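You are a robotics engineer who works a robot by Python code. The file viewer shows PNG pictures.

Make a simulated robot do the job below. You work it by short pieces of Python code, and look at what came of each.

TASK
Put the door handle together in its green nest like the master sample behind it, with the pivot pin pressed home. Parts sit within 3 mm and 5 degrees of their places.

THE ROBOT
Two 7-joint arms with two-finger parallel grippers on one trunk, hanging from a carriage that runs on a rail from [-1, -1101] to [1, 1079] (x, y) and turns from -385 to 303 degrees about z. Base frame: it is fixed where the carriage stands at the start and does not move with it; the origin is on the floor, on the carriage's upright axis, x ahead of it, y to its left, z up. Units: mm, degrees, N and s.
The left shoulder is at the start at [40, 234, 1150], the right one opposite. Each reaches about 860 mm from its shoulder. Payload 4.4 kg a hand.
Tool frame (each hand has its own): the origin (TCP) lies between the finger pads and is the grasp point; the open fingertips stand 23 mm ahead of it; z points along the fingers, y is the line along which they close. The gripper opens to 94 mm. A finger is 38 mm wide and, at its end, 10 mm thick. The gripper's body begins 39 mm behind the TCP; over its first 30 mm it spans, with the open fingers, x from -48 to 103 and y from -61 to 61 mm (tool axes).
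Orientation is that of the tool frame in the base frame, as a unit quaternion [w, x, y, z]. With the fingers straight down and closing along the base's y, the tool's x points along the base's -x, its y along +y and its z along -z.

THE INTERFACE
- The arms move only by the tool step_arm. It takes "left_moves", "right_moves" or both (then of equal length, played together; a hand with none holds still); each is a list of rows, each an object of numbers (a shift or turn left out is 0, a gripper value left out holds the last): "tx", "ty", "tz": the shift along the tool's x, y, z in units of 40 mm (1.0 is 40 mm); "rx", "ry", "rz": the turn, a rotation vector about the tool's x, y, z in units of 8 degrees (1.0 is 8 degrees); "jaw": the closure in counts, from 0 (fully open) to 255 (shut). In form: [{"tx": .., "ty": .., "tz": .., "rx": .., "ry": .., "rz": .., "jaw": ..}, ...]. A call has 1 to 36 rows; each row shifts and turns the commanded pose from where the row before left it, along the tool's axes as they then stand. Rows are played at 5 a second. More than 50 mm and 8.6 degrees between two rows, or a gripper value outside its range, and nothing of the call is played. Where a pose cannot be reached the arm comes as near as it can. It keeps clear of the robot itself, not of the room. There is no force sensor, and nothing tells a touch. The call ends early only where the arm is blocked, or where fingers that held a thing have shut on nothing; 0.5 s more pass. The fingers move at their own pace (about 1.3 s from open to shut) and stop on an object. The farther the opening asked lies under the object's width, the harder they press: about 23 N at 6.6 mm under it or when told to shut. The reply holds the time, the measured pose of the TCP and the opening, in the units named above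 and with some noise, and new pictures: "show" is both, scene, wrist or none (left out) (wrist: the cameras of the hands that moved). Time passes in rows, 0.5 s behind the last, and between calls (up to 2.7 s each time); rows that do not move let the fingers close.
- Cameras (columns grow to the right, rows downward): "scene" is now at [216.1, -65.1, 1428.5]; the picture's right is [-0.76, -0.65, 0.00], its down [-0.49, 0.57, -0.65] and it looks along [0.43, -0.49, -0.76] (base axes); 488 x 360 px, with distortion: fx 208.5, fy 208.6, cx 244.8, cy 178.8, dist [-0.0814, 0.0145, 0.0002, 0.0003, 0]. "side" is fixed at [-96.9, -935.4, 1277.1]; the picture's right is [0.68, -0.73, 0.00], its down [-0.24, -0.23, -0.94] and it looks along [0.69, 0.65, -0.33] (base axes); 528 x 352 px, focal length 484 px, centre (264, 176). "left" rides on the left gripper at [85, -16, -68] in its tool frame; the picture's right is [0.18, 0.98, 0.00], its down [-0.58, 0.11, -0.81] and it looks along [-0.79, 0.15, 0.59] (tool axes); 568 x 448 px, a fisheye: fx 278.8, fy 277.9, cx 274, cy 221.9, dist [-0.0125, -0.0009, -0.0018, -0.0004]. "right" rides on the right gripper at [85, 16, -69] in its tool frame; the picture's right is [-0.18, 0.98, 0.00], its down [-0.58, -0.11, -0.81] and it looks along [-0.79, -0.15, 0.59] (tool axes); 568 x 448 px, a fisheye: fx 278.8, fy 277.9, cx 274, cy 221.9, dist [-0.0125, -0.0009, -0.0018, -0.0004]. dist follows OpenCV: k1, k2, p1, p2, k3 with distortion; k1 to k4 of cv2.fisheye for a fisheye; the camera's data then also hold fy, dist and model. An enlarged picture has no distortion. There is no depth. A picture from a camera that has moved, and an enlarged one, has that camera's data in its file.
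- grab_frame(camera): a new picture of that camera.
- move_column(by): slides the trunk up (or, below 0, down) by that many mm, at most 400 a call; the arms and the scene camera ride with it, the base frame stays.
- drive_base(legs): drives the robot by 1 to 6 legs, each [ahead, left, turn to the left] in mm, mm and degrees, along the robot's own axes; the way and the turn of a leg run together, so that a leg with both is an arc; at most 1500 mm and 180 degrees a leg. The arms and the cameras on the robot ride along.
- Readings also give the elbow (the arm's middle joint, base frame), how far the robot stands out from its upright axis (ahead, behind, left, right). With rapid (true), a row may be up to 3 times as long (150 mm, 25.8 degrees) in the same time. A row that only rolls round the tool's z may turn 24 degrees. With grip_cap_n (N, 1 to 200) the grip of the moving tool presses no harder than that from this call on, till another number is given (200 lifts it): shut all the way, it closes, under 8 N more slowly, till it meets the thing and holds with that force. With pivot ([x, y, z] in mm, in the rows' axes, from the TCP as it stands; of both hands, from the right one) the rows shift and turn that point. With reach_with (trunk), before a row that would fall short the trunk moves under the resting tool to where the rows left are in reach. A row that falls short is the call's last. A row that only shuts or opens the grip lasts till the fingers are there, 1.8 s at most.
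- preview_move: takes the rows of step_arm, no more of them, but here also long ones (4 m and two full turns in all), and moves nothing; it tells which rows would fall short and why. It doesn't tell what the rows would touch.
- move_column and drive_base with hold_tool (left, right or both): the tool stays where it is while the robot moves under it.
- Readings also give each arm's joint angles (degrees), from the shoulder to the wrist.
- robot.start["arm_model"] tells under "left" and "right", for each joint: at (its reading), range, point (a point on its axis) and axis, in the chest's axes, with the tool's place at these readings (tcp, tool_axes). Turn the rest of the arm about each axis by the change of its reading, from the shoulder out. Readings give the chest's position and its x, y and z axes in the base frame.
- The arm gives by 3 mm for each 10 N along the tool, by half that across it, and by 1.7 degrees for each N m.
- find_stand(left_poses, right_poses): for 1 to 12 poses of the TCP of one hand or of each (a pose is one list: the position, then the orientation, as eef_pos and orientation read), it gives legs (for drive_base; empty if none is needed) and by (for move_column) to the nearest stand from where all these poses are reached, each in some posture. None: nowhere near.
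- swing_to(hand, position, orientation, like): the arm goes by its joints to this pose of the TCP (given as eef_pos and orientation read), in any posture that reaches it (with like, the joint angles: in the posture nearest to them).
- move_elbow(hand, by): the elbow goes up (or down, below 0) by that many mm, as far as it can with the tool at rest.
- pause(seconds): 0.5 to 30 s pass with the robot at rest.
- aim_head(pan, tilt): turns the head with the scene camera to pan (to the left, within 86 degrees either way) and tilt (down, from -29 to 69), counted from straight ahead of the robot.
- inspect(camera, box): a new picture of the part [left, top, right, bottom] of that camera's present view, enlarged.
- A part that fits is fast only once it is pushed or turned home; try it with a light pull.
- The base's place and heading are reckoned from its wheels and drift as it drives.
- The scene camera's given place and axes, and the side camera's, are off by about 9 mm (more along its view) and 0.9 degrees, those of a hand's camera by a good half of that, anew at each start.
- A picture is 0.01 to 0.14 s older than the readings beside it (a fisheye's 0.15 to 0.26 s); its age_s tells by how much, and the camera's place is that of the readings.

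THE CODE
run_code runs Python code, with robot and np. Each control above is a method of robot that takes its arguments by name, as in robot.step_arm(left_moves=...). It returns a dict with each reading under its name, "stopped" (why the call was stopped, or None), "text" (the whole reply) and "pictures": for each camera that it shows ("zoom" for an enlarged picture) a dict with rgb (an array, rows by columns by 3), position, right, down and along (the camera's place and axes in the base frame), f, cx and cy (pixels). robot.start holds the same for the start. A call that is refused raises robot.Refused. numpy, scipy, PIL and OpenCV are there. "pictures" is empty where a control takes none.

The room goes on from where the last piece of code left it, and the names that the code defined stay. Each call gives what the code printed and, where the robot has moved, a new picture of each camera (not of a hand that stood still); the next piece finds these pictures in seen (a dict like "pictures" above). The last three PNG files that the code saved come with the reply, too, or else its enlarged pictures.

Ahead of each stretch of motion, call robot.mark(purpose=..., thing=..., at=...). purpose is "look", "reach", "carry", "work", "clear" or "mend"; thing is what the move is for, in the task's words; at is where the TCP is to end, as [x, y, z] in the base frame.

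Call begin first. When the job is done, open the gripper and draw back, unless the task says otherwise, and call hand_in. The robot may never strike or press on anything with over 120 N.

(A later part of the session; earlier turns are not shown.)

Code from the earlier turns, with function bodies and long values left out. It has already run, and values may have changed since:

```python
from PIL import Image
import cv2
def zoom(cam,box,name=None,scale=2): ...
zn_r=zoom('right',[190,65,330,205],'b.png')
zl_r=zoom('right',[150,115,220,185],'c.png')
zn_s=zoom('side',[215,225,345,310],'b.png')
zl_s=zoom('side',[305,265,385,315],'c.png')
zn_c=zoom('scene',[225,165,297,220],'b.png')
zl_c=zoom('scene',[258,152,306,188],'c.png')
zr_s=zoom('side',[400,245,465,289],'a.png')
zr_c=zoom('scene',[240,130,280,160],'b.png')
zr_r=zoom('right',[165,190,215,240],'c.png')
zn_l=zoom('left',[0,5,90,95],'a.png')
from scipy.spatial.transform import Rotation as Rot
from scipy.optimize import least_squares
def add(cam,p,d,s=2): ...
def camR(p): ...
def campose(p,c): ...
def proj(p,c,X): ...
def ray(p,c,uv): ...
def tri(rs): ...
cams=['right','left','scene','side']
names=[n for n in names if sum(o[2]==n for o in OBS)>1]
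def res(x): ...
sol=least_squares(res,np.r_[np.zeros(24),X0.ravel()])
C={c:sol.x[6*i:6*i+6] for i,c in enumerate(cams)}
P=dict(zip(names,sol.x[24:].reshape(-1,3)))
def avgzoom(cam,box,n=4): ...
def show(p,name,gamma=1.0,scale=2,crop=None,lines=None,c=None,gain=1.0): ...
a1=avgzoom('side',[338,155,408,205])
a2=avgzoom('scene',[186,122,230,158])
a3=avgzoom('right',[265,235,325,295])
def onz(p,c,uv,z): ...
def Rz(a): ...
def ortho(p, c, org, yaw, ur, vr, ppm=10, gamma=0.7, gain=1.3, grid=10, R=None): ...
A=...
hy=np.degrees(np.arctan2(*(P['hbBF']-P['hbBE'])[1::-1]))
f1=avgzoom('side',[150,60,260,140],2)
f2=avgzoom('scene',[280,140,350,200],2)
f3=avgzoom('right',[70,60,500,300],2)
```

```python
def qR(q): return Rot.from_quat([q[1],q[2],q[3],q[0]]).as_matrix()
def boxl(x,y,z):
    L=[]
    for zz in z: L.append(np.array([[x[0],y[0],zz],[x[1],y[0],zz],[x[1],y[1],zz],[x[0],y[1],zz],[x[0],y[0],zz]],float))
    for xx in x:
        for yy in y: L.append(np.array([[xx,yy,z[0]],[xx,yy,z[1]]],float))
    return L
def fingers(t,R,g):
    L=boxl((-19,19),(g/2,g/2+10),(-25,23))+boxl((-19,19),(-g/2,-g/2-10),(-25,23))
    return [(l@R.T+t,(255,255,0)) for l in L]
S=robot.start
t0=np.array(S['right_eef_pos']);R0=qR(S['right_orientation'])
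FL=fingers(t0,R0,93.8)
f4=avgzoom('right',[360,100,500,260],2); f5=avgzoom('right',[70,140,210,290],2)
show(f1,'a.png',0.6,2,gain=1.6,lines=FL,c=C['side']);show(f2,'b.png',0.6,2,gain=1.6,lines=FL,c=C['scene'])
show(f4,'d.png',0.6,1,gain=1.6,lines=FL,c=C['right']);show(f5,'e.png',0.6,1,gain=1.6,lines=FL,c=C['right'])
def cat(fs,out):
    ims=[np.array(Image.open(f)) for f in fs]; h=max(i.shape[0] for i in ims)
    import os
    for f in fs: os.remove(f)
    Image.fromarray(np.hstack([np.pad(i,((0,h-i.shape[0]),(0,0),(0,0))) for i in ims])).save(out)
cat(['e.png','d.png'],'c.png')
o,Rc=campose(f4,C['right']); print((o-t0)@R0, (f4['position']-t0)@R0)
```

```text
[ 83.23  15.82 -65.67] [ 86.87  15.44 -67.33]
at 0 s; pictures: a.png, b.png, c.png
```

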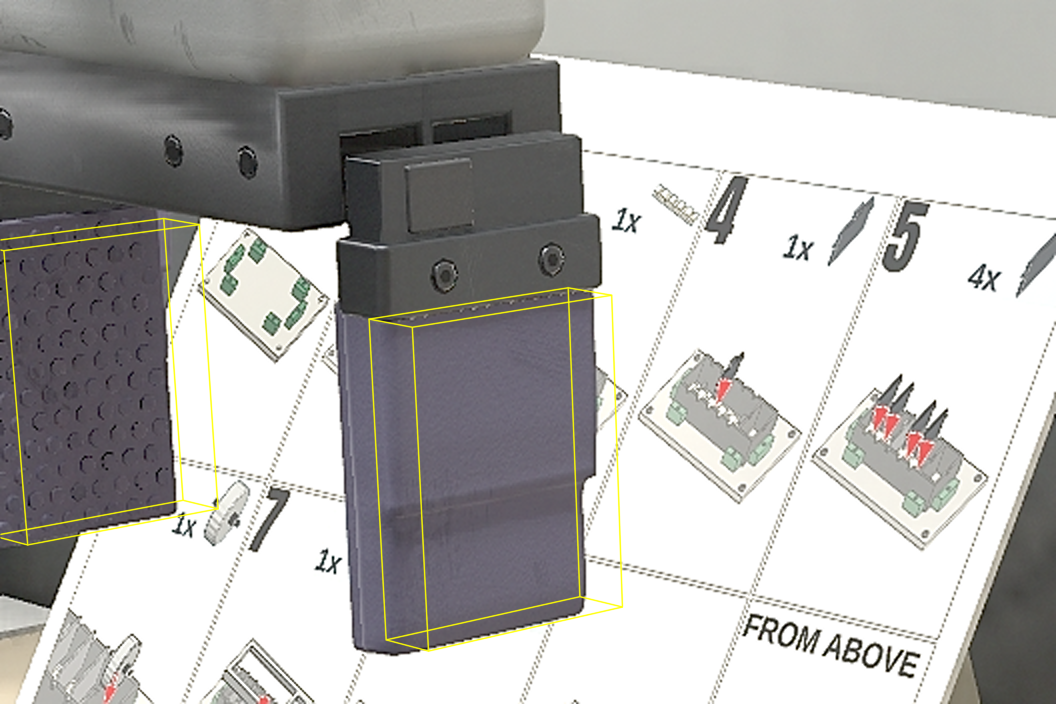

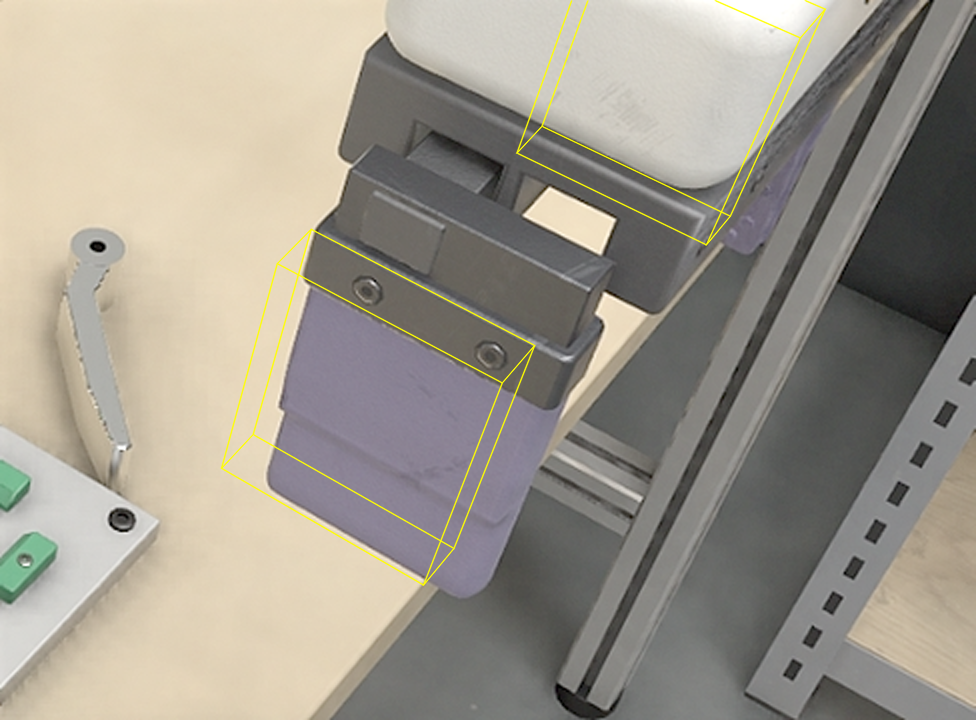

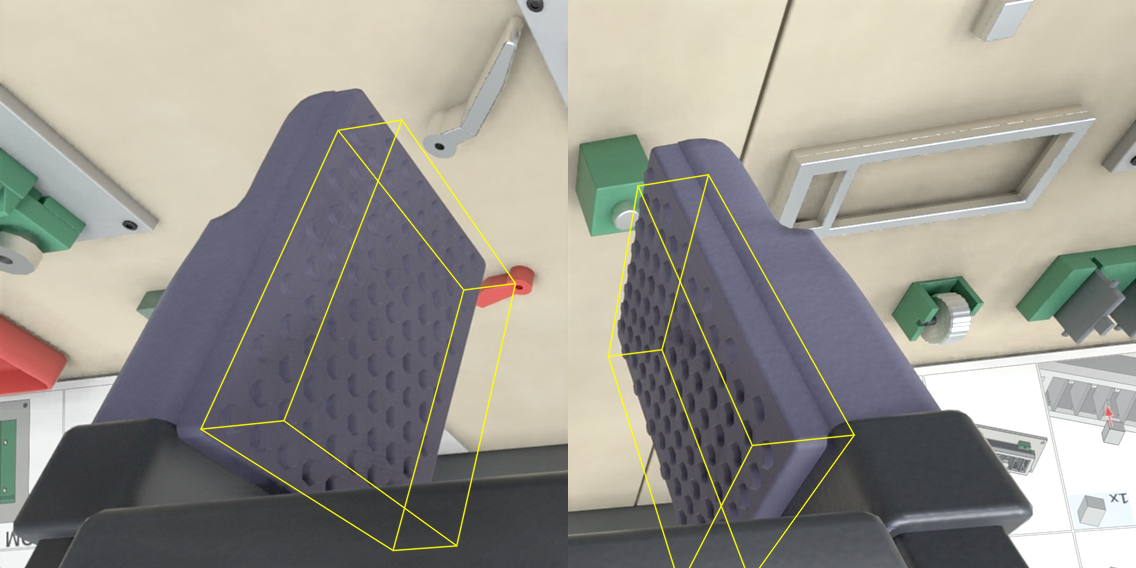

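```python
tl0=np.array(S['left_eef_pos']);Rl0=qR(S['left_orientation'])
FLl=fingers(tl0,Rl0,94.2)
g4=avgzoom('left',[345,140,485,290],2); g5=avgzoom('left',[55,105,195,260],2)
g1=avgzoom('side',[95,65,185,135],2); g2=avgzoom('scene',[100,190,200,275],2)
show(g1,'a.png',0.6,2,gain=1.6,lines=FLl,c=C['side']);show(g2,'b.png',0.6,2,gain=1.6,lines=FLl,c=C['scene'])
show(g4,'d.png',0.6,1,gain=1.6,lines=FLl,c=C['left']);show(g5,'e.png',0.6,1,gain=1.6,lines=FLl,c=C['left'])
cat(['e.png','d.png'],'c.png')
```

```text
at 0 s; pictures: a.png, b.png, c.png
```

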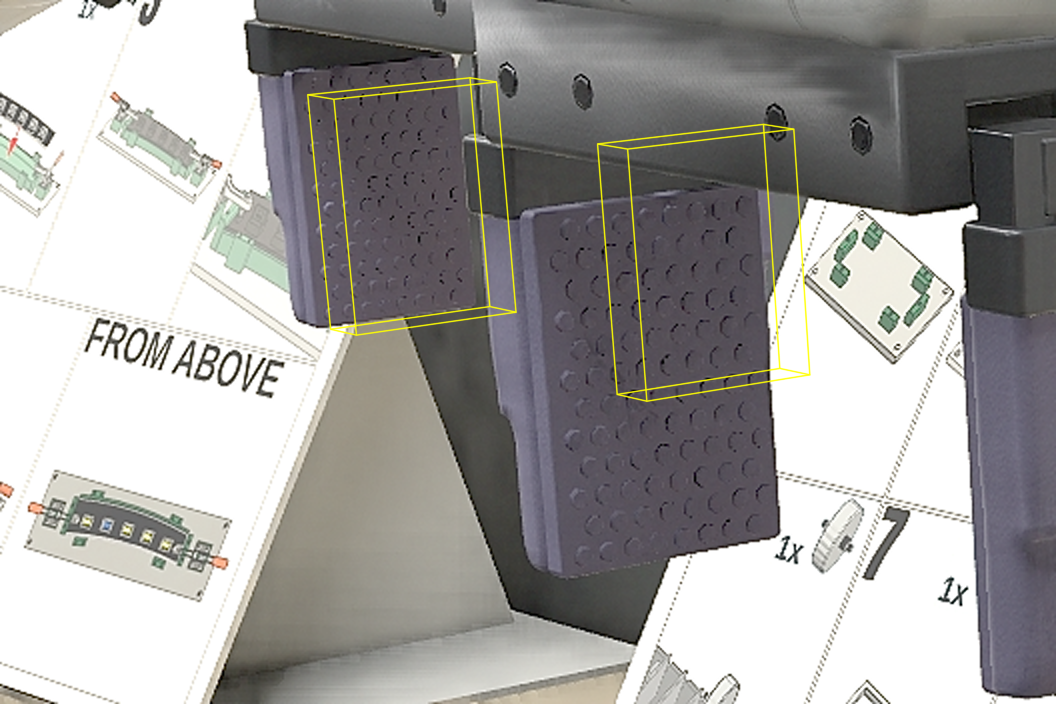

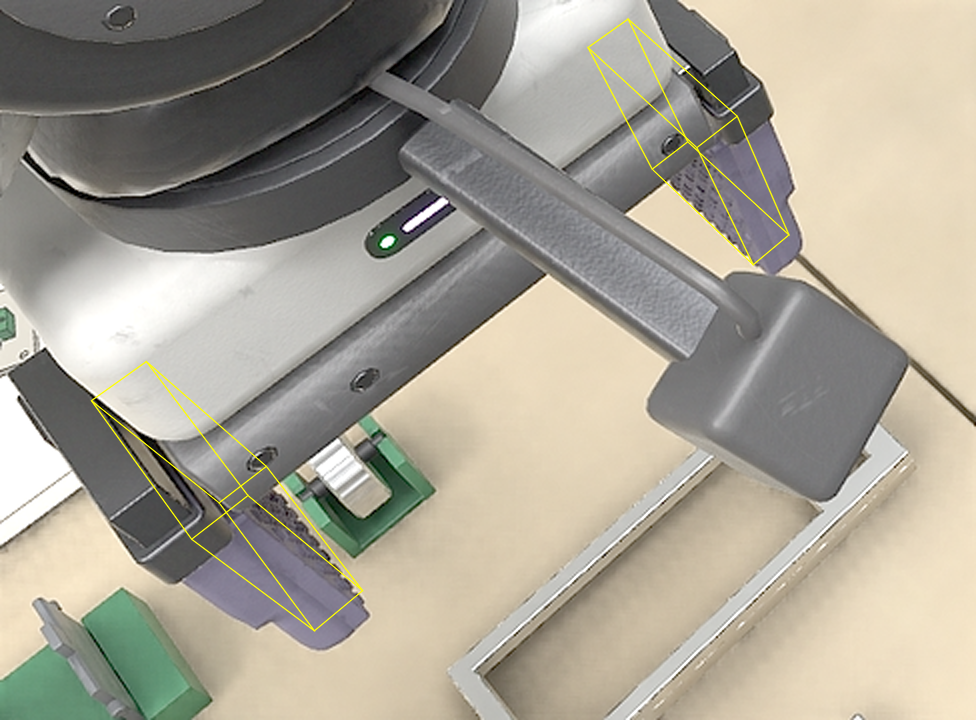

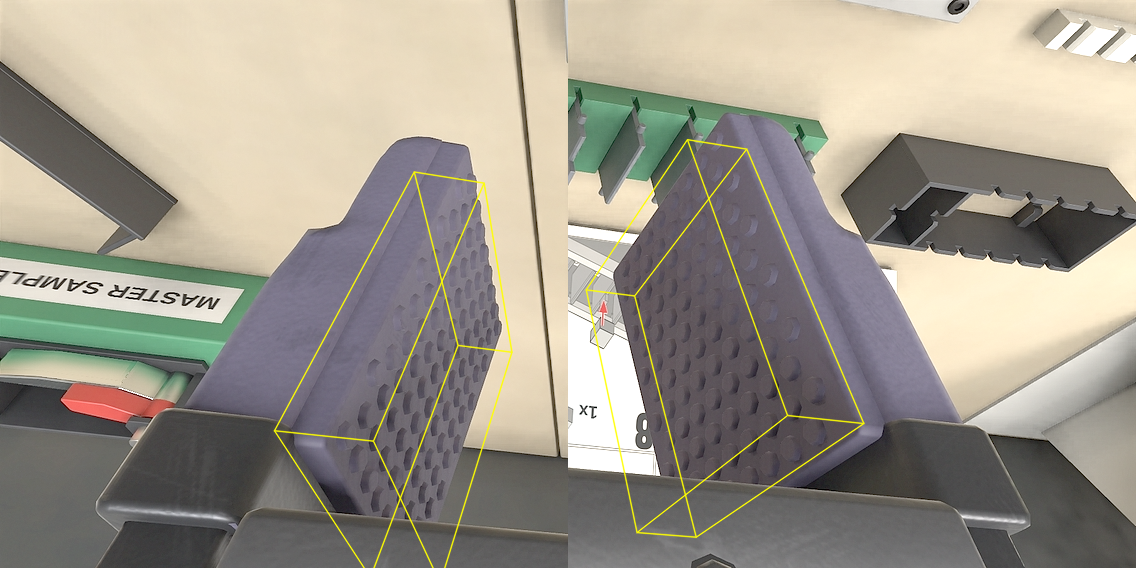

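```python
FO=[('right',f5,'R',(1,-1,0),(358,88),1),('right',f5,'R',(-1,-1,0),(488,262),1),('right',f5,'R',(1,-1,1),(197,431),1),
('right',f4,'R',(1,1,0),(85,144),1),('right',f4,'R',(-1,1,0),(49,330),1),('right',f4,'R',(1,1,1),(249,447),1),
('side',g1,'R',(-1,1,0),(780,537),2),('side',g1,'R',(1,1,0),(563,578),2),('side',g1,'R',(1,1,1),(533,213),2),('side',f1,'R',(1,-1,0),(355,651),2),
('left',g5,'L',(1,-1,0),(468,144),1),('left',g5,'L',(-1,-1,0),(503,332),1),('left',g5,'L',(1,-1,1),(324,437),1),
('left',g4,'L',(1,1,0),(159,112),1),('left',g4,'L',(-1,1,0),(44,274),1),('left',g4,'L',(1,1,1),(294,436),1),
('side',g1,'L',(1,1,0),(322,328),2),('side',g1,'L',(1,1,1),(293,71),2),('side',g1,'L',(-1,1,0),(476,307),2),('side',g1,'L',(-1,1,1),(454,56),2),
('scene',g2,'L',(1,1,0),(372,613),2),('scene',g2,'L',(1,-1,0),(772,279),2)]
def fres(C,e):
    r=[]
    for c,p,h,(sx,sy,up),uv,s in FO:
        t,R,g=(t0,R0,93.8) if h=='R' else (tl0,Rl0,94.2)
        X=t+R@np.array([e[0]+sx*e[1],sy*(g/2+e[2]),23-up*e[3]])
        r.append((proj(p,C[c],X)-np.array(uv)/s)/2)
    return np.concatenate(r)
def res2(x):
    C={c:x[6*i:6*i+6] for i,c in enumerate(cams)}; e=x[-4:]
    return np.r_[res(x[:-4]),fres(C,e),(e-[0,19,0,48])/[10,1,1,10]]
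sol2=least_squares(res2,np.r_[sol.x,0,19,0,48])
C2={c:sol2.x[6*i:6*i+6] for i,c in enumerate(cams)}; P2=dict(zip(names,sol2.x[24:-4].reshape(-1,3)))
print(C2,sol2.x[-4:]); print(fres(C2,sol2.x[-4:]).reshape(-1,2).T*2)
for n in ['bNL','bFR','pNL','pFR','hbBE','hbBF','hH','lH','rH','pin']: print(n,P2[n],P2[n]-P[n])
print((campose(f4,C2['right'])[0]-t0)@R0,(campose(g4,C2['left'])[0]-tl0)@Rl0)
def Rtool(psi):
    a=np.radians(psi); x=np.array([np.cos(a),np.sin(a),0]); z=np.array([0,0,-1.]); return np.c_[x,np.cross(z,x),z]
def Rq(R):
    q=Rot.from_matrix(R).as_quat(); return [float(q[3]),float(q[0]),float(q[1]),float(q[2])]
poses=[([606,-427,890],213),([478,-440,900],90),([458,-580,880],134),([443,-440,892],268),([632,-656,878],289),([632,-656,950],289),([445,-430,912],255),([457,-270,920],200),([453,-396,990],200)]
print(robot.find_stand(right_poses=[p+Rq(Rtool(a)) for p,a in poses])['text'])
```

```text
{'right': array([ 1.33, -0.2 ,  5.71,  0.08, -0.11,  0.05]), 'left': array([ 0.11, -3.04,  1.75,  0.61, -0.14, -0.4 ]), 'scene': array([ 2.56, -4.41, -2.12,  0.22, -0.01, -0.29]), 'side': array([-4.44, -4.3 , -2.84,  0.12, -0.17, -0.1 ])} [ 7.22 18.77  1.02 51.78]
[[ 1.06 -1.12  0.1   5.07  4.93 -6.3   0.15 -0.57 -1.16 -0.85  0.76 -1.92 -0.23 -0.63  1.01 -0.58 -1.85 -0.08  0.92  0.88 -1.3   0.52]
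 [-4.3   0.43  3.25 -1.47  2.75 -1.37 -0.9  -0.3  -1.07 -0.65  0.12 -1.55  5.6  -0.26 -0.02 -4.36  1.02  1.25 -0.13  0.18  2.8  -0.36]]
bNL [ 416.23 -359.79  862.01] [-0.04 -0.27 -0.54]
bFR [ 497.99 -521.32  862.  ] [-0.11  0.2  -0.53]
pNL [ 407.92 -351.2   859.68] [-0.03 -0.31 -0.53]
pFR [ 506.99 -529.92  859.68] [-0.09  0.23 -0.58]
hbBE [ 555.4  -458.15  850.48] [-0.19 -0.04 -0.83]
hbBF [ 655.37 -392.61  850.41] [-0.53 -0.11 -0.89]
hH [ 582.82 -470.91  894.53] [-0.16  0.07 -0.95]
lH [ 483.65 -605.25  872.53] [ 0.02  0.5  -0.45]
rH [ 623.29 -621.34  863.24] [ 0.    0.3  -0.86]
pin [ 457.02 -271.05  905.89] [-0.1  -0.38 -0.96]
[ 82.22  15.93 -63.79] [ 87.1  -15.66 -67.22]
legs: [[-0.1, -225.5, 0.0], [0.0, 0.0, 30.0]]
by: 0.0
at 0 s; pictures: scene, side
```

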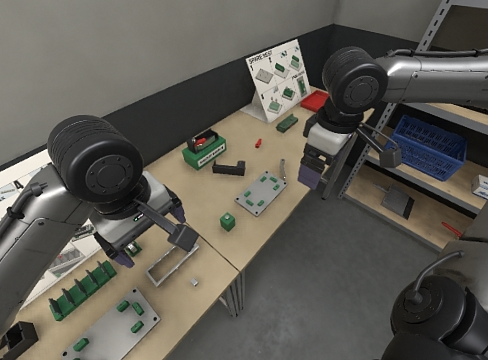

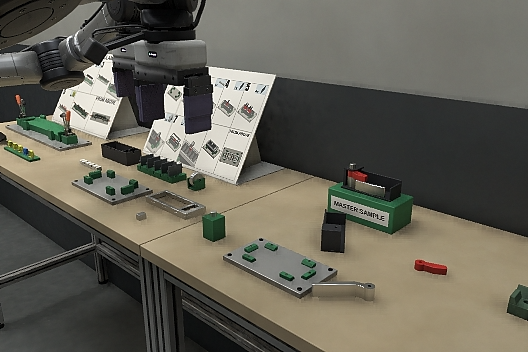

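```python
AM=S['arm_model']
def fk(h,q):
    m=AM[h]; R=np.eye(3); t=np.zeros(3); pts=[]
    for i in range(7):
        p=np.array(m['point'][i]); a=np.array(m['axis'][i]); a/=np.linalg.norm(a)
        pts.append(R@p+t)
        Ri=Rot.from_rotvec(a*np.radians(q[i]-m['at'][i])).as_matrix()
        t=t+R@(p-Ri@p); R=R@Ri
    return R@np.array(m['tcp'])+t, R@np.array(m['tool_axes']).T, np.array(pts)
def ik(h,q0,p,R):
    lo,hi=np.array(AM[h]['range']).T
    def f(q):
        t,Rr,_=fk(h,q); return np.r_[t-p,300*Rot.from_matrix(Rr@R.T).as_rotvec(),0.03*(q-q0)]
    s=least_squares(f,np.clip(q0,lo+.1,hi-.1),bounds=(lo,hi)); return s.x,np.linalg.norm(s.fun[:6])
seq=[([298,-391,1148],180),([606,-427,960],213),([606,-427,890],213),([478,-440,900],90),([458,-580,880],134),([443,-440,892],268),([632,-656,950],289),([632,-656,878],289),([445,-430,912],255),([457,-270,920],200),([453,-396,990],200)]
for Y in (-180,-230):
    ch=np.array([0,Y,1150.]); q=np.array(AM['right']['at']); prev=(np.array([298,-391+Y,1148.]),180)
    print(Y)
    for p,a in seq:
        for s in np.linspace(0,1,6)[1:]:
            q,e=ik('right',q,prev[0]*(1-s)+np.array(p)*s-ch,Rtool(prev[1]*(1-s)+a*s))
        prev=(np.array(p),a); print(p,a,q.round(),round(e,2),(fk('right',q)[2][3]+ch).round())
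    q=np.array(AM['left']['at'])
    for s in np.linspace(0,1,6)[1:]:
        q,e=ik('left',q,tl0-[0,Y*s,1150],Rl0)
    print('left',q.round(),e,fk('left',q)[2][3]+ch)
```

```text
-180
[298, -391, 1148] 180 [-10. 143.  32. 139. 137. -61.  57.] 0.0 [ 121. -629. 1448.]
[606, -427, 960] 213 [-66. 147.  46.  86. 115. -62.   6.] 13.05 [ 347. -600. 1263.]
[606, -427, 890] 213 [-66. 147.  37.  91. 114. -50.   7.] 44.43 [ 347. -602. 1259.]
[478, -440, 900] 90 [-58. 147.  26. 111. 107. -42. 145.] 0.01 [ 326. -607. 1299.]
[458, -580, 880] 134 [-55. 127.  21. 108. 101. -47.  84.] 0.01 [ 250. -706. 1260.]
[443, -440, 892] 268 [-61. 139.  34. 118.  94. -49. -23.] 0.01 [ 309. -649. 1267.]
[632, -656, 950] 289 [ -66.  145.   21.   59.  141.  -61. -112.] 0.08 [ 338. -621. 1251.]
[632, -656, 878] 289 [ -66.  147.   11.   67.  149.  -47. -114.] 30.98 [ 342. -613. 1251.]
[445, -430, 912] 255 [-54. 147.  25. 119. 103. -41. -13.] 0.02 [ 316. -607. 1317.]
[457, -270, 920] 200 [-66. 147.  53. 119.  97. -56.  58.] 58.4 [ 347. -598. 1266.]
[453, -396, 990] 200 [-60. 136.  52. 119. 102. -66.  45.] 0.0 [ 299. -655. 1278.]
left [  87.   28.  -63.  112.   98. -115.   85.] 0.0012738736987872327 [ 383.61  206.56 1146.27]
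-230
[298, -391, 1148] 180 [-18. 147.  43. 138. 137. -60.  66.] 0.01 [ 160. -650. 1454.]
[606, -427, 960] 213 [-66. 147.  50.  91. 111. -61.  13.] 37.9 [ 347. -648. 1265.]
[606, -427, 890] 213 [-66. 147.  41.  95. 110. -50.  14.] 67.8 [ 347. -651. 1261.]
[478, -440, 900] 90 [-64. 147.  38. 112. 101. -49. 154.] 0.01 [ 342. -652. 1271.]
[458, -580, 880] 134 [-61. 128.  31. 112.  95. -51.  94.] 0.0 [ 265. -751. 1243.]
[443, -440, 892] 268 [-66. 143.  41. 118.  93. -52. -16.] 0.01 [ 334. -674. 1255.]
[632, -656, 950] 289 [ -66.  144.   29.   65.  132.  -61. -102.] 0.04 [ 337. -671. 1252.]
[632, -656, 878] 289 [ -66.  147.   17.   72.  140.  -47. -104.] 28.55 [ 344. -660. 1253.]
[445, -430, 912] 255 [-61. 147.  37. 119.  98. -48.  -4.] 0.01 [ 335. -652. 1287.]
[457, -270, 920] 200 [-66. 147.  55. 121.  97. -55.  60.] 96.91 [ 347. -647. 1267.]
[453, -396, 990] 200 [-63. 143.  56. 118. 102. -66.  51.] 0.0 [ 327. -671. 1276.]
left [  87.   36.  -62.  115.   99. -115.   80.] 0.0017043825663766447 [ 360.47  200.65 1145.65]
at 0 s; pictures: none, as the robot has not moved
```

```python
def ik2(h,q0,p,R,w=0.02):
    lo,hi=np.array(AM[h]['range']).T; mid=(lo+hi)/2; hw=(hi-lo)/2
    def f(q):
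        t,Rr,_=fk(h,q); return np.r_[t-p,300*Rot.from_matrix(Rr@R.T).as_rotvec(),0.03*(q-q0),1.5*((q-mid)/hw)**5]
    s=least_squares(f,np.clip(q0,lo+.1,hi-.1),bounds=(lo,hi)); return s.x,np.linalg.norm(s.fun[:6])
def run(Y,H,q,first=1):
    ch=np.array([0,Y,1150.]); Rh=Rz(H); prev=(np.array(seq[first][0]),seq[first][1]); print(Y,H)
    for p,a in seq[first:]:
        for s in np.linspace(0,1,6)[1:]:
            q,e=ik2('right',q,(prev[0]*(1-s)+np.array(p)*s-ch)@Rh,Rh.T@Rtool(prev[1]*(1-s)+a*s))
        prev=(np.array(p),a); print(p,a,q.round(),round(e,2),(Rh@fk('right',q)[2][3]+ch).round())
run(-180,0,np.array([88,40,65,80,-89,-100,-20.]))
run(-180,0,np.array([88,40,-65,80,89,-100,-20.]))
run(-180,0,np.array([88,40,65,80,89,100,-20.]))
run(-225,30,np.array(AM['right']['at']),0)
```

```text
-180 0
[606, -427, 960] 213 [  59.  -23.   39.   79.  -51. -115.  -67.] 19.36 [ 354. -286.  989.]
[606, -427, 890] 213 [  49.  -20.   32.   81.  -41. -115.  -61.] 0.02 [ 328. -300.  937.]
[478, -440, 900] 90 [  33.  -23.   28.  107.  -40. -115.   51.] 62.91 [ 253. -281.  870.]
[458, -580, 880] 134 [  50.  -21.   58.  108.  -57. -113.  -23.] 0.02 [ 325. -302.  932.]
[443, -440, 892] 268 [  25.  -23.   24.  114.  -37. -115. -126.] 72.26 [ 214. -280.  845.]
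[632, -656, 950] 289 [  73.   -2.   63.   59.  -61. -103. -159.] 0.01 [ 403. -429. 1055.]
[632, -656, 878] 289 [  69.   -2.   67.   56.  -60.  -95. -157.] 0.01 [ 395. -431. 1026.]
[445, -430, 912] 255 [  26.  -23.   22.  115.  -38. -115. -112.] 85.85 [ 217. -279.  847.]
[457, -270, 920] 200 [  17.  -23.   -6.  110.  -26. -115.  -23.] 99.7 [ 172. -265.  831.]
[453, -396, 990] 200 [  30.  -23.   16.  114.  -40. -115.  -53.] 135.65 [ 240. -276.  863.]
-180 0
[606, -427, 960] 213 [ 87.  39. -90.  83.  88. -88.  11.] 0.0 [ 349. -628. 1134.]
[606, -427, 890] 213 [ 84.  38. -96.  81.  86. -80.  10.] 0.0 [ 351. -622. 1112.]
[478, -440, 900] 90 [ 82.  54. -94. 112.  81. -82. 148.] 0.01 [ 284. -698. 1112.]
[458, -580, 880] 134 [ 80.  70. -95. 108.  82. -77.  85.] 0.0 [ 194. -756. 1120.]
[443, -440, 892] 268 [ 83.  57. -98. 118.  80. -80. -25.] 0.01 [ 270. -710. 1119.]
[632, -656, 950] 289 [ 89.  49. -95.  59.  92. -85. -99.] 0.01 [ 307. -679. 1141.]
[632, -656, 878] 289 [  82.   48.  -95.   56.   91.  -78. -101.] 0.0 [ 312. -670. 1107.]
[445, -430, 912] 255 [ 84.  56. -96. 119.  82. -82. -11.] 0.01 [ 276. -706. 1122.]
[457, -270, 920] 200 [ 86.  32. -97. 112.  84. -83.  61.] 0.0 [ 375. -584. 1124.]
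[453, -396, 990] 200 [ 97.  51. -98. 119.  92. -85.  48.] 0.0 [ 300. -684. 1177.]
-180 0
[606, -427, 960] 213 [118. -23. 145.  83.  52.  55. 112.] 0.02 [ 364. -286. 1291.]
[606, -427, 890] 213 [110. -22. 145.  81.  57.  51. 110.] 0.02 [ 381. -289. 1245.]
[478, -440, 900] 90 [118. -23. 147. 121. 100.  42. 172.] 76.81 [ 362. -284. 1293.]
[458, -580, 880] 134 [111. -14. 135. 108.  79.  47. 144.] 0.01 [ 393. -345. 1260.]
[443, -440, 892] 268 [119. -23. 147. 115.  79.  44.  18.] 37.22 [ 361. -284. 1296.]
[632, -656, 950] 289 [101.  -1. 121.  59.  63.  71.  21.] 0.01 [ 411. -434. 1206.]
[632, -656, 878] 289 [ 89.  -2. 112.  56.  78.  72.  19.] 0.0 [ 415. -430. 1135.]
[445, -430, 912] 255 [122. -23. 147. 115.  75.  45.  34.] 46.24 [ 353. -284. 1311.]
[457, -270, 920] 200 [116. -23. 147.  96.  67.  61. 108.] 177.29 [ 367. -284. 1281.]
[453, -396, 990] 200 [132. -23. 147. 113.  62.  53. 100.] 75.26 [ 320. -284. 1364.]
-225 30
[298, -391, 1148] 180 [  -9.  104.   54.  144.  139. -102.   98.] 58.63 [ 362. -699. 1260.]
[606, -427, 960] 213 [-40. 105.  26. 110.  96. -72.  24.] 0.01 [ 411. -672. 1217.]
[606, -427, 890] 213 [-45. 115.  13. 108.  98. -53.  24.] 0.01 [ 438. -632. 1244.]
[478, -440, 900] 90 [-13. 107. -16. 133.  82. -57. 165.] 0.03 [ 377. -695. 1241.]
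[458, -580, 880] 134 [  3. 121. -56. 128.  88. -32.  97.] 0.01 [ 327. -694. 1319.]
[443, -440, 892] 268 [-18. 114. -19. 139.  76. -48.  -4.] 0.01 [ 387. -672. 1278.]
[632, -656, 950] 289 [  8. 108. -37.  90. 111. -62. -92.] 0.01 [ 343. -715. 1253.]
[632, -656, 878] 289 [  6. 100. -38.  87. 104. -59. -90.] 0.0 [ 354. -720. 1201.]
[445, -430, 912] 255 [  5. 100. -28. 140.  79. -68.   4.] 0.03 [ 358. -718. 1202.]
[457, -270, 920] 200 [  50.   60.  -57.  133.   75. -101.   75.] 0.01 [ 456. -593. 1031.]
[453, -396, 990] 200 [ 63.  89. -62. 140.  90. -91.  61.] 0.02 [ 372. -713. 1147.]
at 0 s; pictures: none, as the robot has not moved
```

```python
P=P2; C=C2
hy=np.degrees(np.arctan2(*(P['hbBF']-P['hbBE'])[1::-1]))
gH=np.r_[P['hH'][:2],0]+Rz(hy)@np.array([46,24.3,0]); print(hy,gH)
ch=np.array([0,-180,1150.])
qg,e=ik2('right',np.array([87,39,-88,83,88,-88,11.]),gH+[0,0,985]-ch,Rtool(hy+180)); print(qg,e)
qs=np.array(AM['right']['at'])
for s in np.linspace(0,1,9):
    t,R,pts=fk('right',qs*(1-s)+qg*s); print((t+ch).round(),R[:,2],(pts[3]+ch).round())
robot.mark(purpose='reach',thing='door handle housing',at=[float(gH[0]),float(gH[1]),886])
r=robot.drive_base(legs=[[0,-180,0]],hold_tool='left'); print(r['text'])
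```

```text
33.24969775767292 [ 607.96 -425.37    0.  ]
[ 90.07  39.17 -90.6   82.65  90.12 -89.45  10.23] 0.0026360858605080184
[ 298. -571. 1147.] [ 0. -0. -1.] [  26. -753. 1313.]
[ 325. -604. 1124.] [ 0.05  0.15 -0.99] [  27. -776. 1250.]
[ 358. -621. 1090.] [ 0.08  0.27 -0.96] [  48. -788. 1190.]
[ 398. -617. 1051.] [ 0.07  0.35 -0.93] [  86. -787. 1140.]
[ 442. -593. 1016.] [ 0.04  0.4  -0.92] [ 137. -775. 1105.]
[ 488. -555.  989.] [-0.01  0.39 -0.92] [ 195. -751. 1088.]
[ 531. -508.  974.] [-0.04  0.32 -0.95] [ 254. -717. 1091.]
[ 571. -463.  972.] [-0.05  0.19 -0.98] [ 308. -675. 1113.]
[ 608. -425.  985.] [ 0.  0. -1.] [ 350. -627. 1150.]
time_s: 4.0
left_eef_pos: [442.2, -84.0, 1126.3]
left_orientation: [0.0, -0.001, 1.0, 0.0]
left_finger_gap: 94.2
left_joint angles: [86.5, 27.9, -61.9, 111.8, 97.3, -115.6, 84.8]
left_elbow: [384.7, 204.4, 1145.4]
right_eef_pos: [299.3, -571.9, 1147.4]
right_orientation: [0.0, -0.002, 1.0, -0.002]
right_finger_gap: 93.8
right_joint angles: [15.8, 115.2, 1.6, 132.6, 120.2, -86.7, 38.4]
right_elbow: [29.4, -753.5, 1313.2]
trunk travel left (down, up): [-287.0, 483.0]
robot x, y, heading: [-0.1, -180.8, 0.2]
stands out: [489.0, 94.0, 461.0, 657.0]
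chest position: [0.6, -182.9, 1150.4]
chest axes: [[1.0, 0.0029, 0.0], [-0.0029, 1.0, -0.0003], [0.0, 0.0003, 1.0]]
head pan, tilt: [-49.3, 49.3]
at 4 s; pictures: scene, right, side
```

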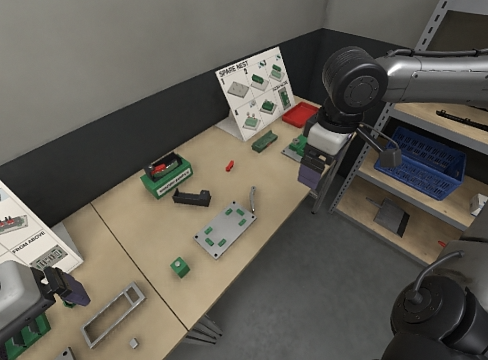

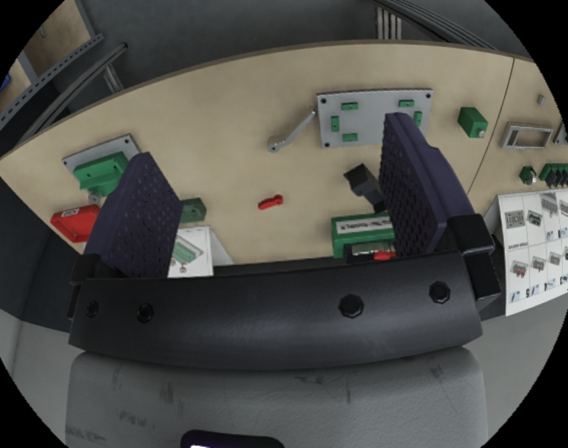

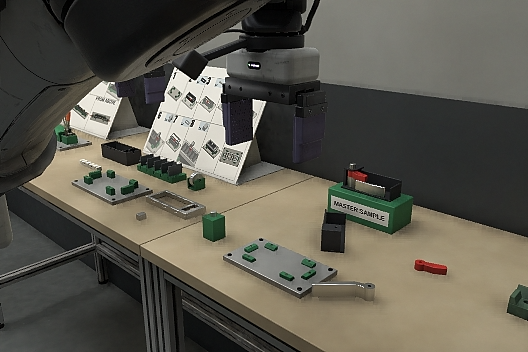

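```python
ST=r
def rawpix(p,X):
    q=(np.atleast_2d(X)-p['position'])@camR(p)
    if p.get('model')=='fisheye':
        rr=np.hypot(q[:,0],q[:,1]); th=np.arctan2(rr,q[:,2]); k=p['dist']; td=th*(1+k[0]*th**2+k[1]*th**4+k[2]*th**6+k[3]*th**8)
        return np.c_[p['f']*td*q[:,0]/rr+p['cx'],p['fy']*td*q[:,1]/rr+p['cy']]
    x=q[:,:2]/q[:,2:]
    if p.get('model')=='radial':
        r2=(x**2).sum(1)[:,None]; x=x*(1+p['dist'][0]*r2+p['dist'][1]*r2**2)
    return x*p['f']+[p['cx'],p['cy']]
def look(cam,X,rad,n=2,c=None,minbox=None):
    p=dict(robot.grab_frame(camera=cam)['pictures'][cam]); H,W=p['rgb'].shape[:2]
    o,R=campose(p,CC[cam] if c is None else c); p['position']=o; p['right'],p['down'],p['along']=R.T
    uv=rawpix(p,X)[0]; h=max(p['f']*rad/np.linalg.norm(X-o),(minbox or 0)/2,5)
    box=[max(0,uv[0]-h),max(0,uv[1]-h),min(W,uv[0]+h),min(H,uv[1]+h)]
    if box[2]-box[0]<8 or box[3]-box[1]<8: return None
    return avgzoom(cam,[int(round(b)) for b in box],n)
CC={k:v.copy() for k,v in C.items()}
from scipy import ndimage as ndi
def blob(p,c,X,rad,kind):
    # centre of a round mark, from a rectified patch
    X=np.array(X,float); ppm=10
    for it in range(3):
        h=rad*(2.4 if it==0 else 1.7)
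        uvc=proj(p,c,X+np.array([[h,h,0],[-h,h,0],[h,-h,0],[-h,-h,0]])*0.6); H,W=p['rgb'].shape[:2]
        if uvc.min()<0 or uvc[:,0].max()>W or uvc[:,1].max()>H: return None
        a=ortho(p,c,X,0,(-h,h),(-h,h),ppm,1,1,0).astype(float)
        if kind=='screw':
            g=(a[...,1]-a[...,0])/(a[...,1]+a[...,0]+8); g=ndi.gaussian_filter(g,1); m=g<0.5*np.percentile(g,75)
            if np.percentile(g,75)<0.2: return None
            m=ndi.binary_opening(m,iterations=4)
        else:
            g=ndi.gaussian_filter(a[...,0],1); lo=np.percentile(g,6); hi=np.percentile(g,65); m=g<(lo+hi)/2
        m=ndi.binary_fill_holes(m); lab,n=ndi.label(m); best=None
        for k in range(1,n+1):
            yy,xx=np.nonzero(lab==k); ar=len(xx)/ppm**2/(np.pi*rad**2)
            if ar<0.55 or ar>2.2 or xx.min()==0 or yy.min()==0 or xx.max()==m.shape[1]-1 or yy.max()==m.shape[0]-1: continue
            d=np.array([(xx.mean()+.5)/ppm-h,h-(yy.mean()+.5)/ppm,0])
            if best is None or np.linalg.norm(d)<np.linalg.norm(best): best=d
        if best is None: return None
        X=X+best
    return proj(p,c,X)
LM={k:P[k].copy() for k in ['bNL','bNR','bFL','bFR','sNL','sNR','sL','sR','sFL','sFR','lH','rH']}
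for k in LM:
    if k[0]=='b': LM[k][2]-=0.8
def marks(p,c,keys=None):
    out={}
    if p is None: return out
    for k in keys or LM:
        uv=blob(p,c,LM[k],{'b':4.5,'s':2.3}.get(k[0],2.8),'screw' if k[0]=='s' else 'dark')
        if uv is not None: out[k]=uv
    return out
NC=np.array([457.1,-440.55,860.])
V=[]  # (view name, camera, picture, marks)
for nm,cam,ps in (('r0','right',[zn_r,zl_r,zr_r]),('l0','left',[zn_l]),('c0','scene',[zn_c,zl_c,zr_c]),('s','side',[zn_s,zl_s,zr_s])):
    for p in ps: V.append((nm,cam,p,marks(p,C[cam])))
for nm,cam in (('r1','right'),('c1','scene'),('l1','left')):
    for X,rad in ((NC+[0,50,0],62),(NC-[0,50,0],62),(LM['lH']+[-25,30,0],62),(LM['rH']+[0,-15,0],50),(P['hH']+[30,30,-20],75)):
        p=look(cam,X,rad)
        if p is not None: V.append((nm,cam,p,marks(p,C[cam])))
for nm,cam,p,m in V: print(nm,{k:(onz(p,C[cam],uv,LM[k][2])-LM[k])[:2].round(1).tolist() for k,uv in m.items()})
```

```text
r0 {'bNL': [0.4, -0.1], 'bNR': [0.3, -0.3], 'bFL': [0.6, -0.0], 'bFR': [0.5, -0.1], 'sNL': [0.2, 0.0], 'sNR': [0.1, 0.1], 'sL': [0.2, -0.0], 'sR': [0.0, -0.0], 'sFL': [0.0, -0.1], 'sFR': [0.0, 0.0]}
r0 {'bNR': [0.2, -0.4], 'sR': [0.2, -0.2], 'lH': [0.2, 0.0]}
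r0 {'rH': [0.0, -0.0]}
l0 {'bNL': [0.2, -0.2], 'bFL': [0.3, -0.1], 'bFR': [0.5, -0.4], 'sNL': [0.1, 0.0], 'sNR': [0.1, 0.0], 'sL': [0.1, 0.1], 'sFL': [-0.1, 0.1], 'sFR': [0.1, 0.3]}
c0 {'bNL': [-0.0, -0.0], 'bNR': [-0.2, -0.4], 'bFL': [0.1, 0.1], 'bFR': [0.1, -0.1], 'sNL': [-0.2, 0.2], 'sNR': [-0.3, 0.2], 'sL': [-0.1, 0.1], 'sFL': [-0.2, 0.2], 'sFR': [-0.2, 0.2]}
c0 {'bNR': [-0.1, -0.4], 'bFR': [0.1, -0.1], 'sNR': [-0.1, 0.1], 'sR': [-0.1, -0.0], 'sFR': [0.0, 0.1], 'lH': [-0.1, 0.1]}
c0 {'rH': [-0.0, 0.1]}
s {'bNL': [-0.2, -0.2], 'bNR': [-0.0, -0.1], 'bFL': [-0.2, -0.3], 'bFR': [0.1, -0.2], 'sR': [-0.3, -0.4]}
s {'bFR': [0.0, -0.2], 'sR': [-0.2, -0.2], 'lH': [-0.1, -0.1]}
s {'rH': [-0.2, -0.1]}
r1 {'bNL': [0.2, -2.5], 'sNL': [-0.0, -2.4], 'sL': [-0.1, -2.6]}
r1 {'bNR': [0.0, -2.3], 'bFR': [-0.0, -2.3], 'sNR': [-0.1, -2.1], 'sR': [-0.2, -2.2], 'sFR': [-0.2, -2.3]}
r1 {'bNR': [0.1, -2.2], 'bFR': [0.0, -2.2], 'lH': [-0.2, -1.9]}
r1 {'rH': [-1.0, -1.9]}
r1 {}
c1 {'bNL': [-0.0, -0.4], 'bFL': [0.1, -0.4], 'sNL': [-0.2, -0.4], 'sL': [-0.1, -0.4], 'sFL': [-0.2, -0.4]}
c1 {'bNR': [-0.1, -0.6], 'bFR': [0.1, -0.4], 'sNR': [-0.1, -0.2], 'sR': [-0.1, -0.3], 'sFR': [-0.1, -0.3]}
c1 {'bFR': [0.1, -0.4], 'sR': [-0.1, -0.3], 'lH': [-0.0, -0.2]}
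c1 {'rH': [-0.4, -0.2]}
c1 {}
l1 {'bNL': [1.0, -0.3], 'bFL': [0.9, -0.2], 'bFR': [0.7, 0.3], 'sNL': [0.9, 0.1], 'sNR': [0.8, 0.4], 'sL': [0.9, -0.0], 'sFL': [0.5, 0.3], 'sFR': [0.6, 0.6]}
l1 {'bNL': [1.0, -0.3], 'bFL': [0.9, -0.2], 'bFR': [0.7, 0.3], 'sNL': [0.9, 0.0], 'sNR': [0.8, 0.4], 'sL': [0.8, -0.1], 'sFL': [0.5, 0.1], 'sFR': [0.6, 0.7]}
l1 {'bNL': [1.0, -0.3], 'bFR': [0.7, 0.3], 'sNL': [0.9, 0.0], 'sNR': [0.8, 0.4], 'sL': [0.9, -0.0], 'sFL': [0.4, 0.2], 'sFR': [0.5, 0.6]}
l1 {'rH': [-0.4, 1.2]}
l1 {'bFL': [0.8, -0.2], 'sFL': [0.6, -0.0]}
at 4 s; pictures: 105_zoom.png, 107_zoom.png, 108_zoom.png
```

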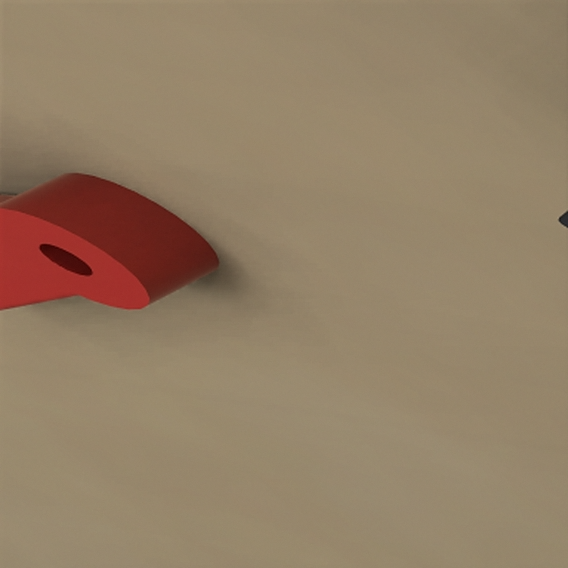

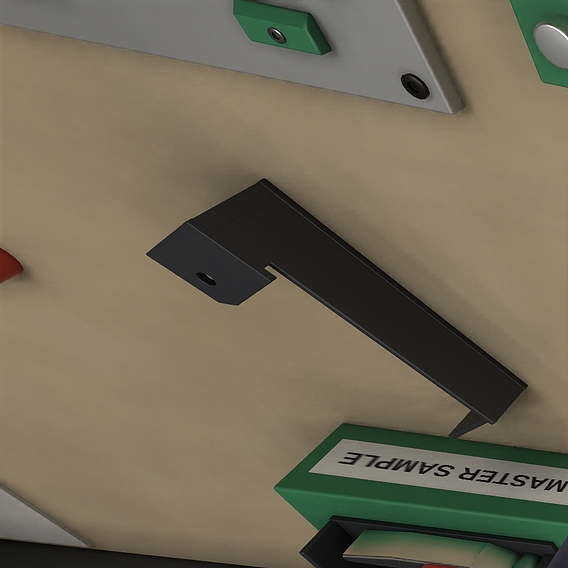

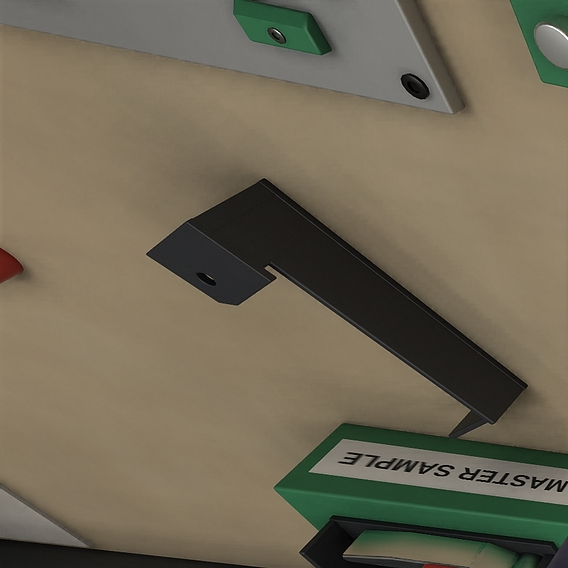

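```python
def pose(r,h='right'): return np.array(r[h+'_eef_pos'],float),qR(r[h+'_orientation'])
def rel(r,p):
    t,R=pose(r); return (p['position']-t)@R, (R.T@camR(p)).round(4)
np.set_printoptions(precision=3)
print(rel(S,zn_r)); print(rel(ST,[v for v in V if v[0]=='r1'][0][2]))
np.set_printoptions(precision=2)
POSES={'r0':pose(S),'r1':pose(ST)}
qg,e=ik2('right',np.array([100,40,-105,83,100,-80,11.]),gH+[0,0,985]-ch,Rtool(hy+180)); print(qg,e,fk('right',qg)[2][3]+ch)
r=robot.swing_to(hand='right',position=[float(gH[0]),float(gH[1]),985.],orientation=Rq(Rtool(hy+180)),like=[float(x) for x in qg]); ST=r; print(r['text'])
```

```text
(array([ 86.869,  15.439, -67.331]), array([[-0.184, -0.582, -0.792],
       [ 0.983, -0.109, -0.148],
       [-0.001, -0.806,  0.592]]))
(array([ 85.442,  14.473, -67.358]), array([[-0.183, -0.583, -0.792],
       [ 0.983, -0.111, -0.146],
       [-0.002, -0.805,  0.593]]))
[  98.97   38.2  -105.16   82.65   98.3   -81.48    9.64] 0.0014351345553383305 [ 350.49 -622.24 1190.78]
time_s: 7.7
left_eef_pos: [442.0, -83.5, 1126.3]
left_orientation: [-0.001, -0.002, 1.0, 0.0]
left_finger_gap: 94.2
left_joint angles: [86.3, 27.8, -61.7, 111.8, 97.2, -115.9, 84.8]
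left_elbow: [384.5, 201.9, 1142.2]
right_eef_pos: [607.9, -425.6, 985.4]
right_orientation: [-0.002, -0.285, 0.959, 0.0]
right_finger_gap: 93.8
right_joint angles: [96.6, 38.5, -101.4, 82.6, 96.3, -83.7, 10.2]
right_elbow: [349.1, -627.0, 1180.6]
trunk travel left (down, up): [-287.0, 483.0]
robot x, y, heading: [-0.1, -180.7, 0.2]
stands out: [662.0, 94.0, 460.0, 521.0]
chest position: [0.4, -182.4, 1150.8]
chest axes: [[1.0, 0.0029, -0.0002], [-0.0029, 1.0, 0.0], [0.0002, 0.0, 1.0]]
head pan, tilt: [-49.3, 49.3]
at 8 s; pictures: scene, right, side
```

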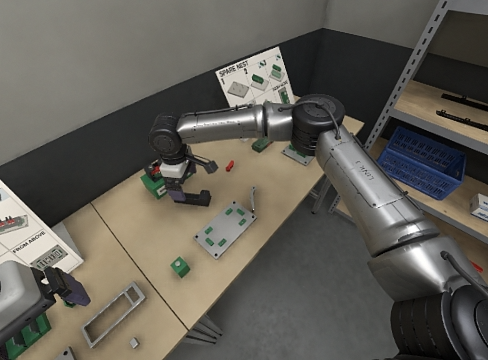

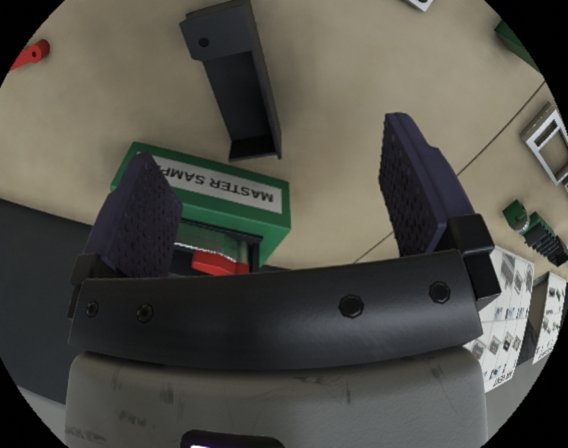

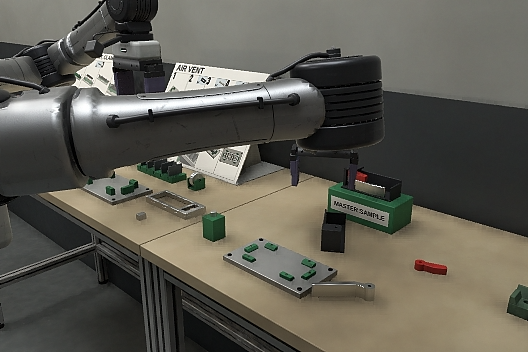

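```python
def circ(r,z,c=(0,0),a0=0,a1=360,n=48):
    a=np.radians(np.linspace(a0,a1,n)); return np.c_[c[0]+r*np.cos(a),c[1]+r*np.sin(a),np.full(n,z,float)]
def poly(pts,z): return np.array([[x,y,z] for x,y in pts],float)
HM=[poly([(-16,26),(-16,-10),(8,-10),(12,-4),(12,26),(-16,26)],44),circ(2.8,44),poly([(-16,26),(-16,-18),(104,-18),(104,26),(-16,26)],0),poly([(-16,-18),(101,-18),(101,23),(7,23)],4),
    poly([(7,26),(104,26),(104,23),(7,23)],36),poly([(104,23),(104,-18),(101,-18),(101,23)],30)]
LVM=[circ(9,22),circ(2.8,22),poly([(8.5,2.8),(20,-4),(86,-4),(88,-6),(88,-9.5),(60,-14),(20,-14),(5.5,-7)],22)]
RDM=[circ(9,13),circ(2.8,13),poly([(8.4,3),(41.6,-4.8),(41.6,-14.8),(20,-15.4),(5.3,-7.3)],13)]
def place(M,org,yaw,col=(0,255,0)): 
    R=Rz(yaw) if np.isscalar(yaw) else yaw
    return [(l@R.T+org,col) for l in M]
TZ=850.5
H0=np.r_[P['hH'][:2],TZ]
p=avgzoom('right',[150,0,320,170],2); ph2=p
print(rel(ST,p))
show(p,'a.png',0.6,2,gain=1.6,lines=place(HM,H0,hy),c=C['right'])
t,R=pose(ST)
pc=look('scene',t-[0,0,50],90); ps=look('side',t-[0,0,50],70)
LL=place(HM,H0,hy)+fingers(t,R,93.8)
show(pc,'b.png',0.7,2,gain=1.3,lines=LL,c=C['scene']); show(ps,'c.png',0.7,2,gain=1.3,lines=LL,c=C['side'])
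```

```text
(array([ 84.8 ,  16.16, -68.36]), array([[-0.18, -0.58, -0.79],
       [ 0.98, -0.11, -0.15],
       [-0.  , -0.81,  0.59]]))
at 8 s; pictures: a.png, b.png, c.png
```

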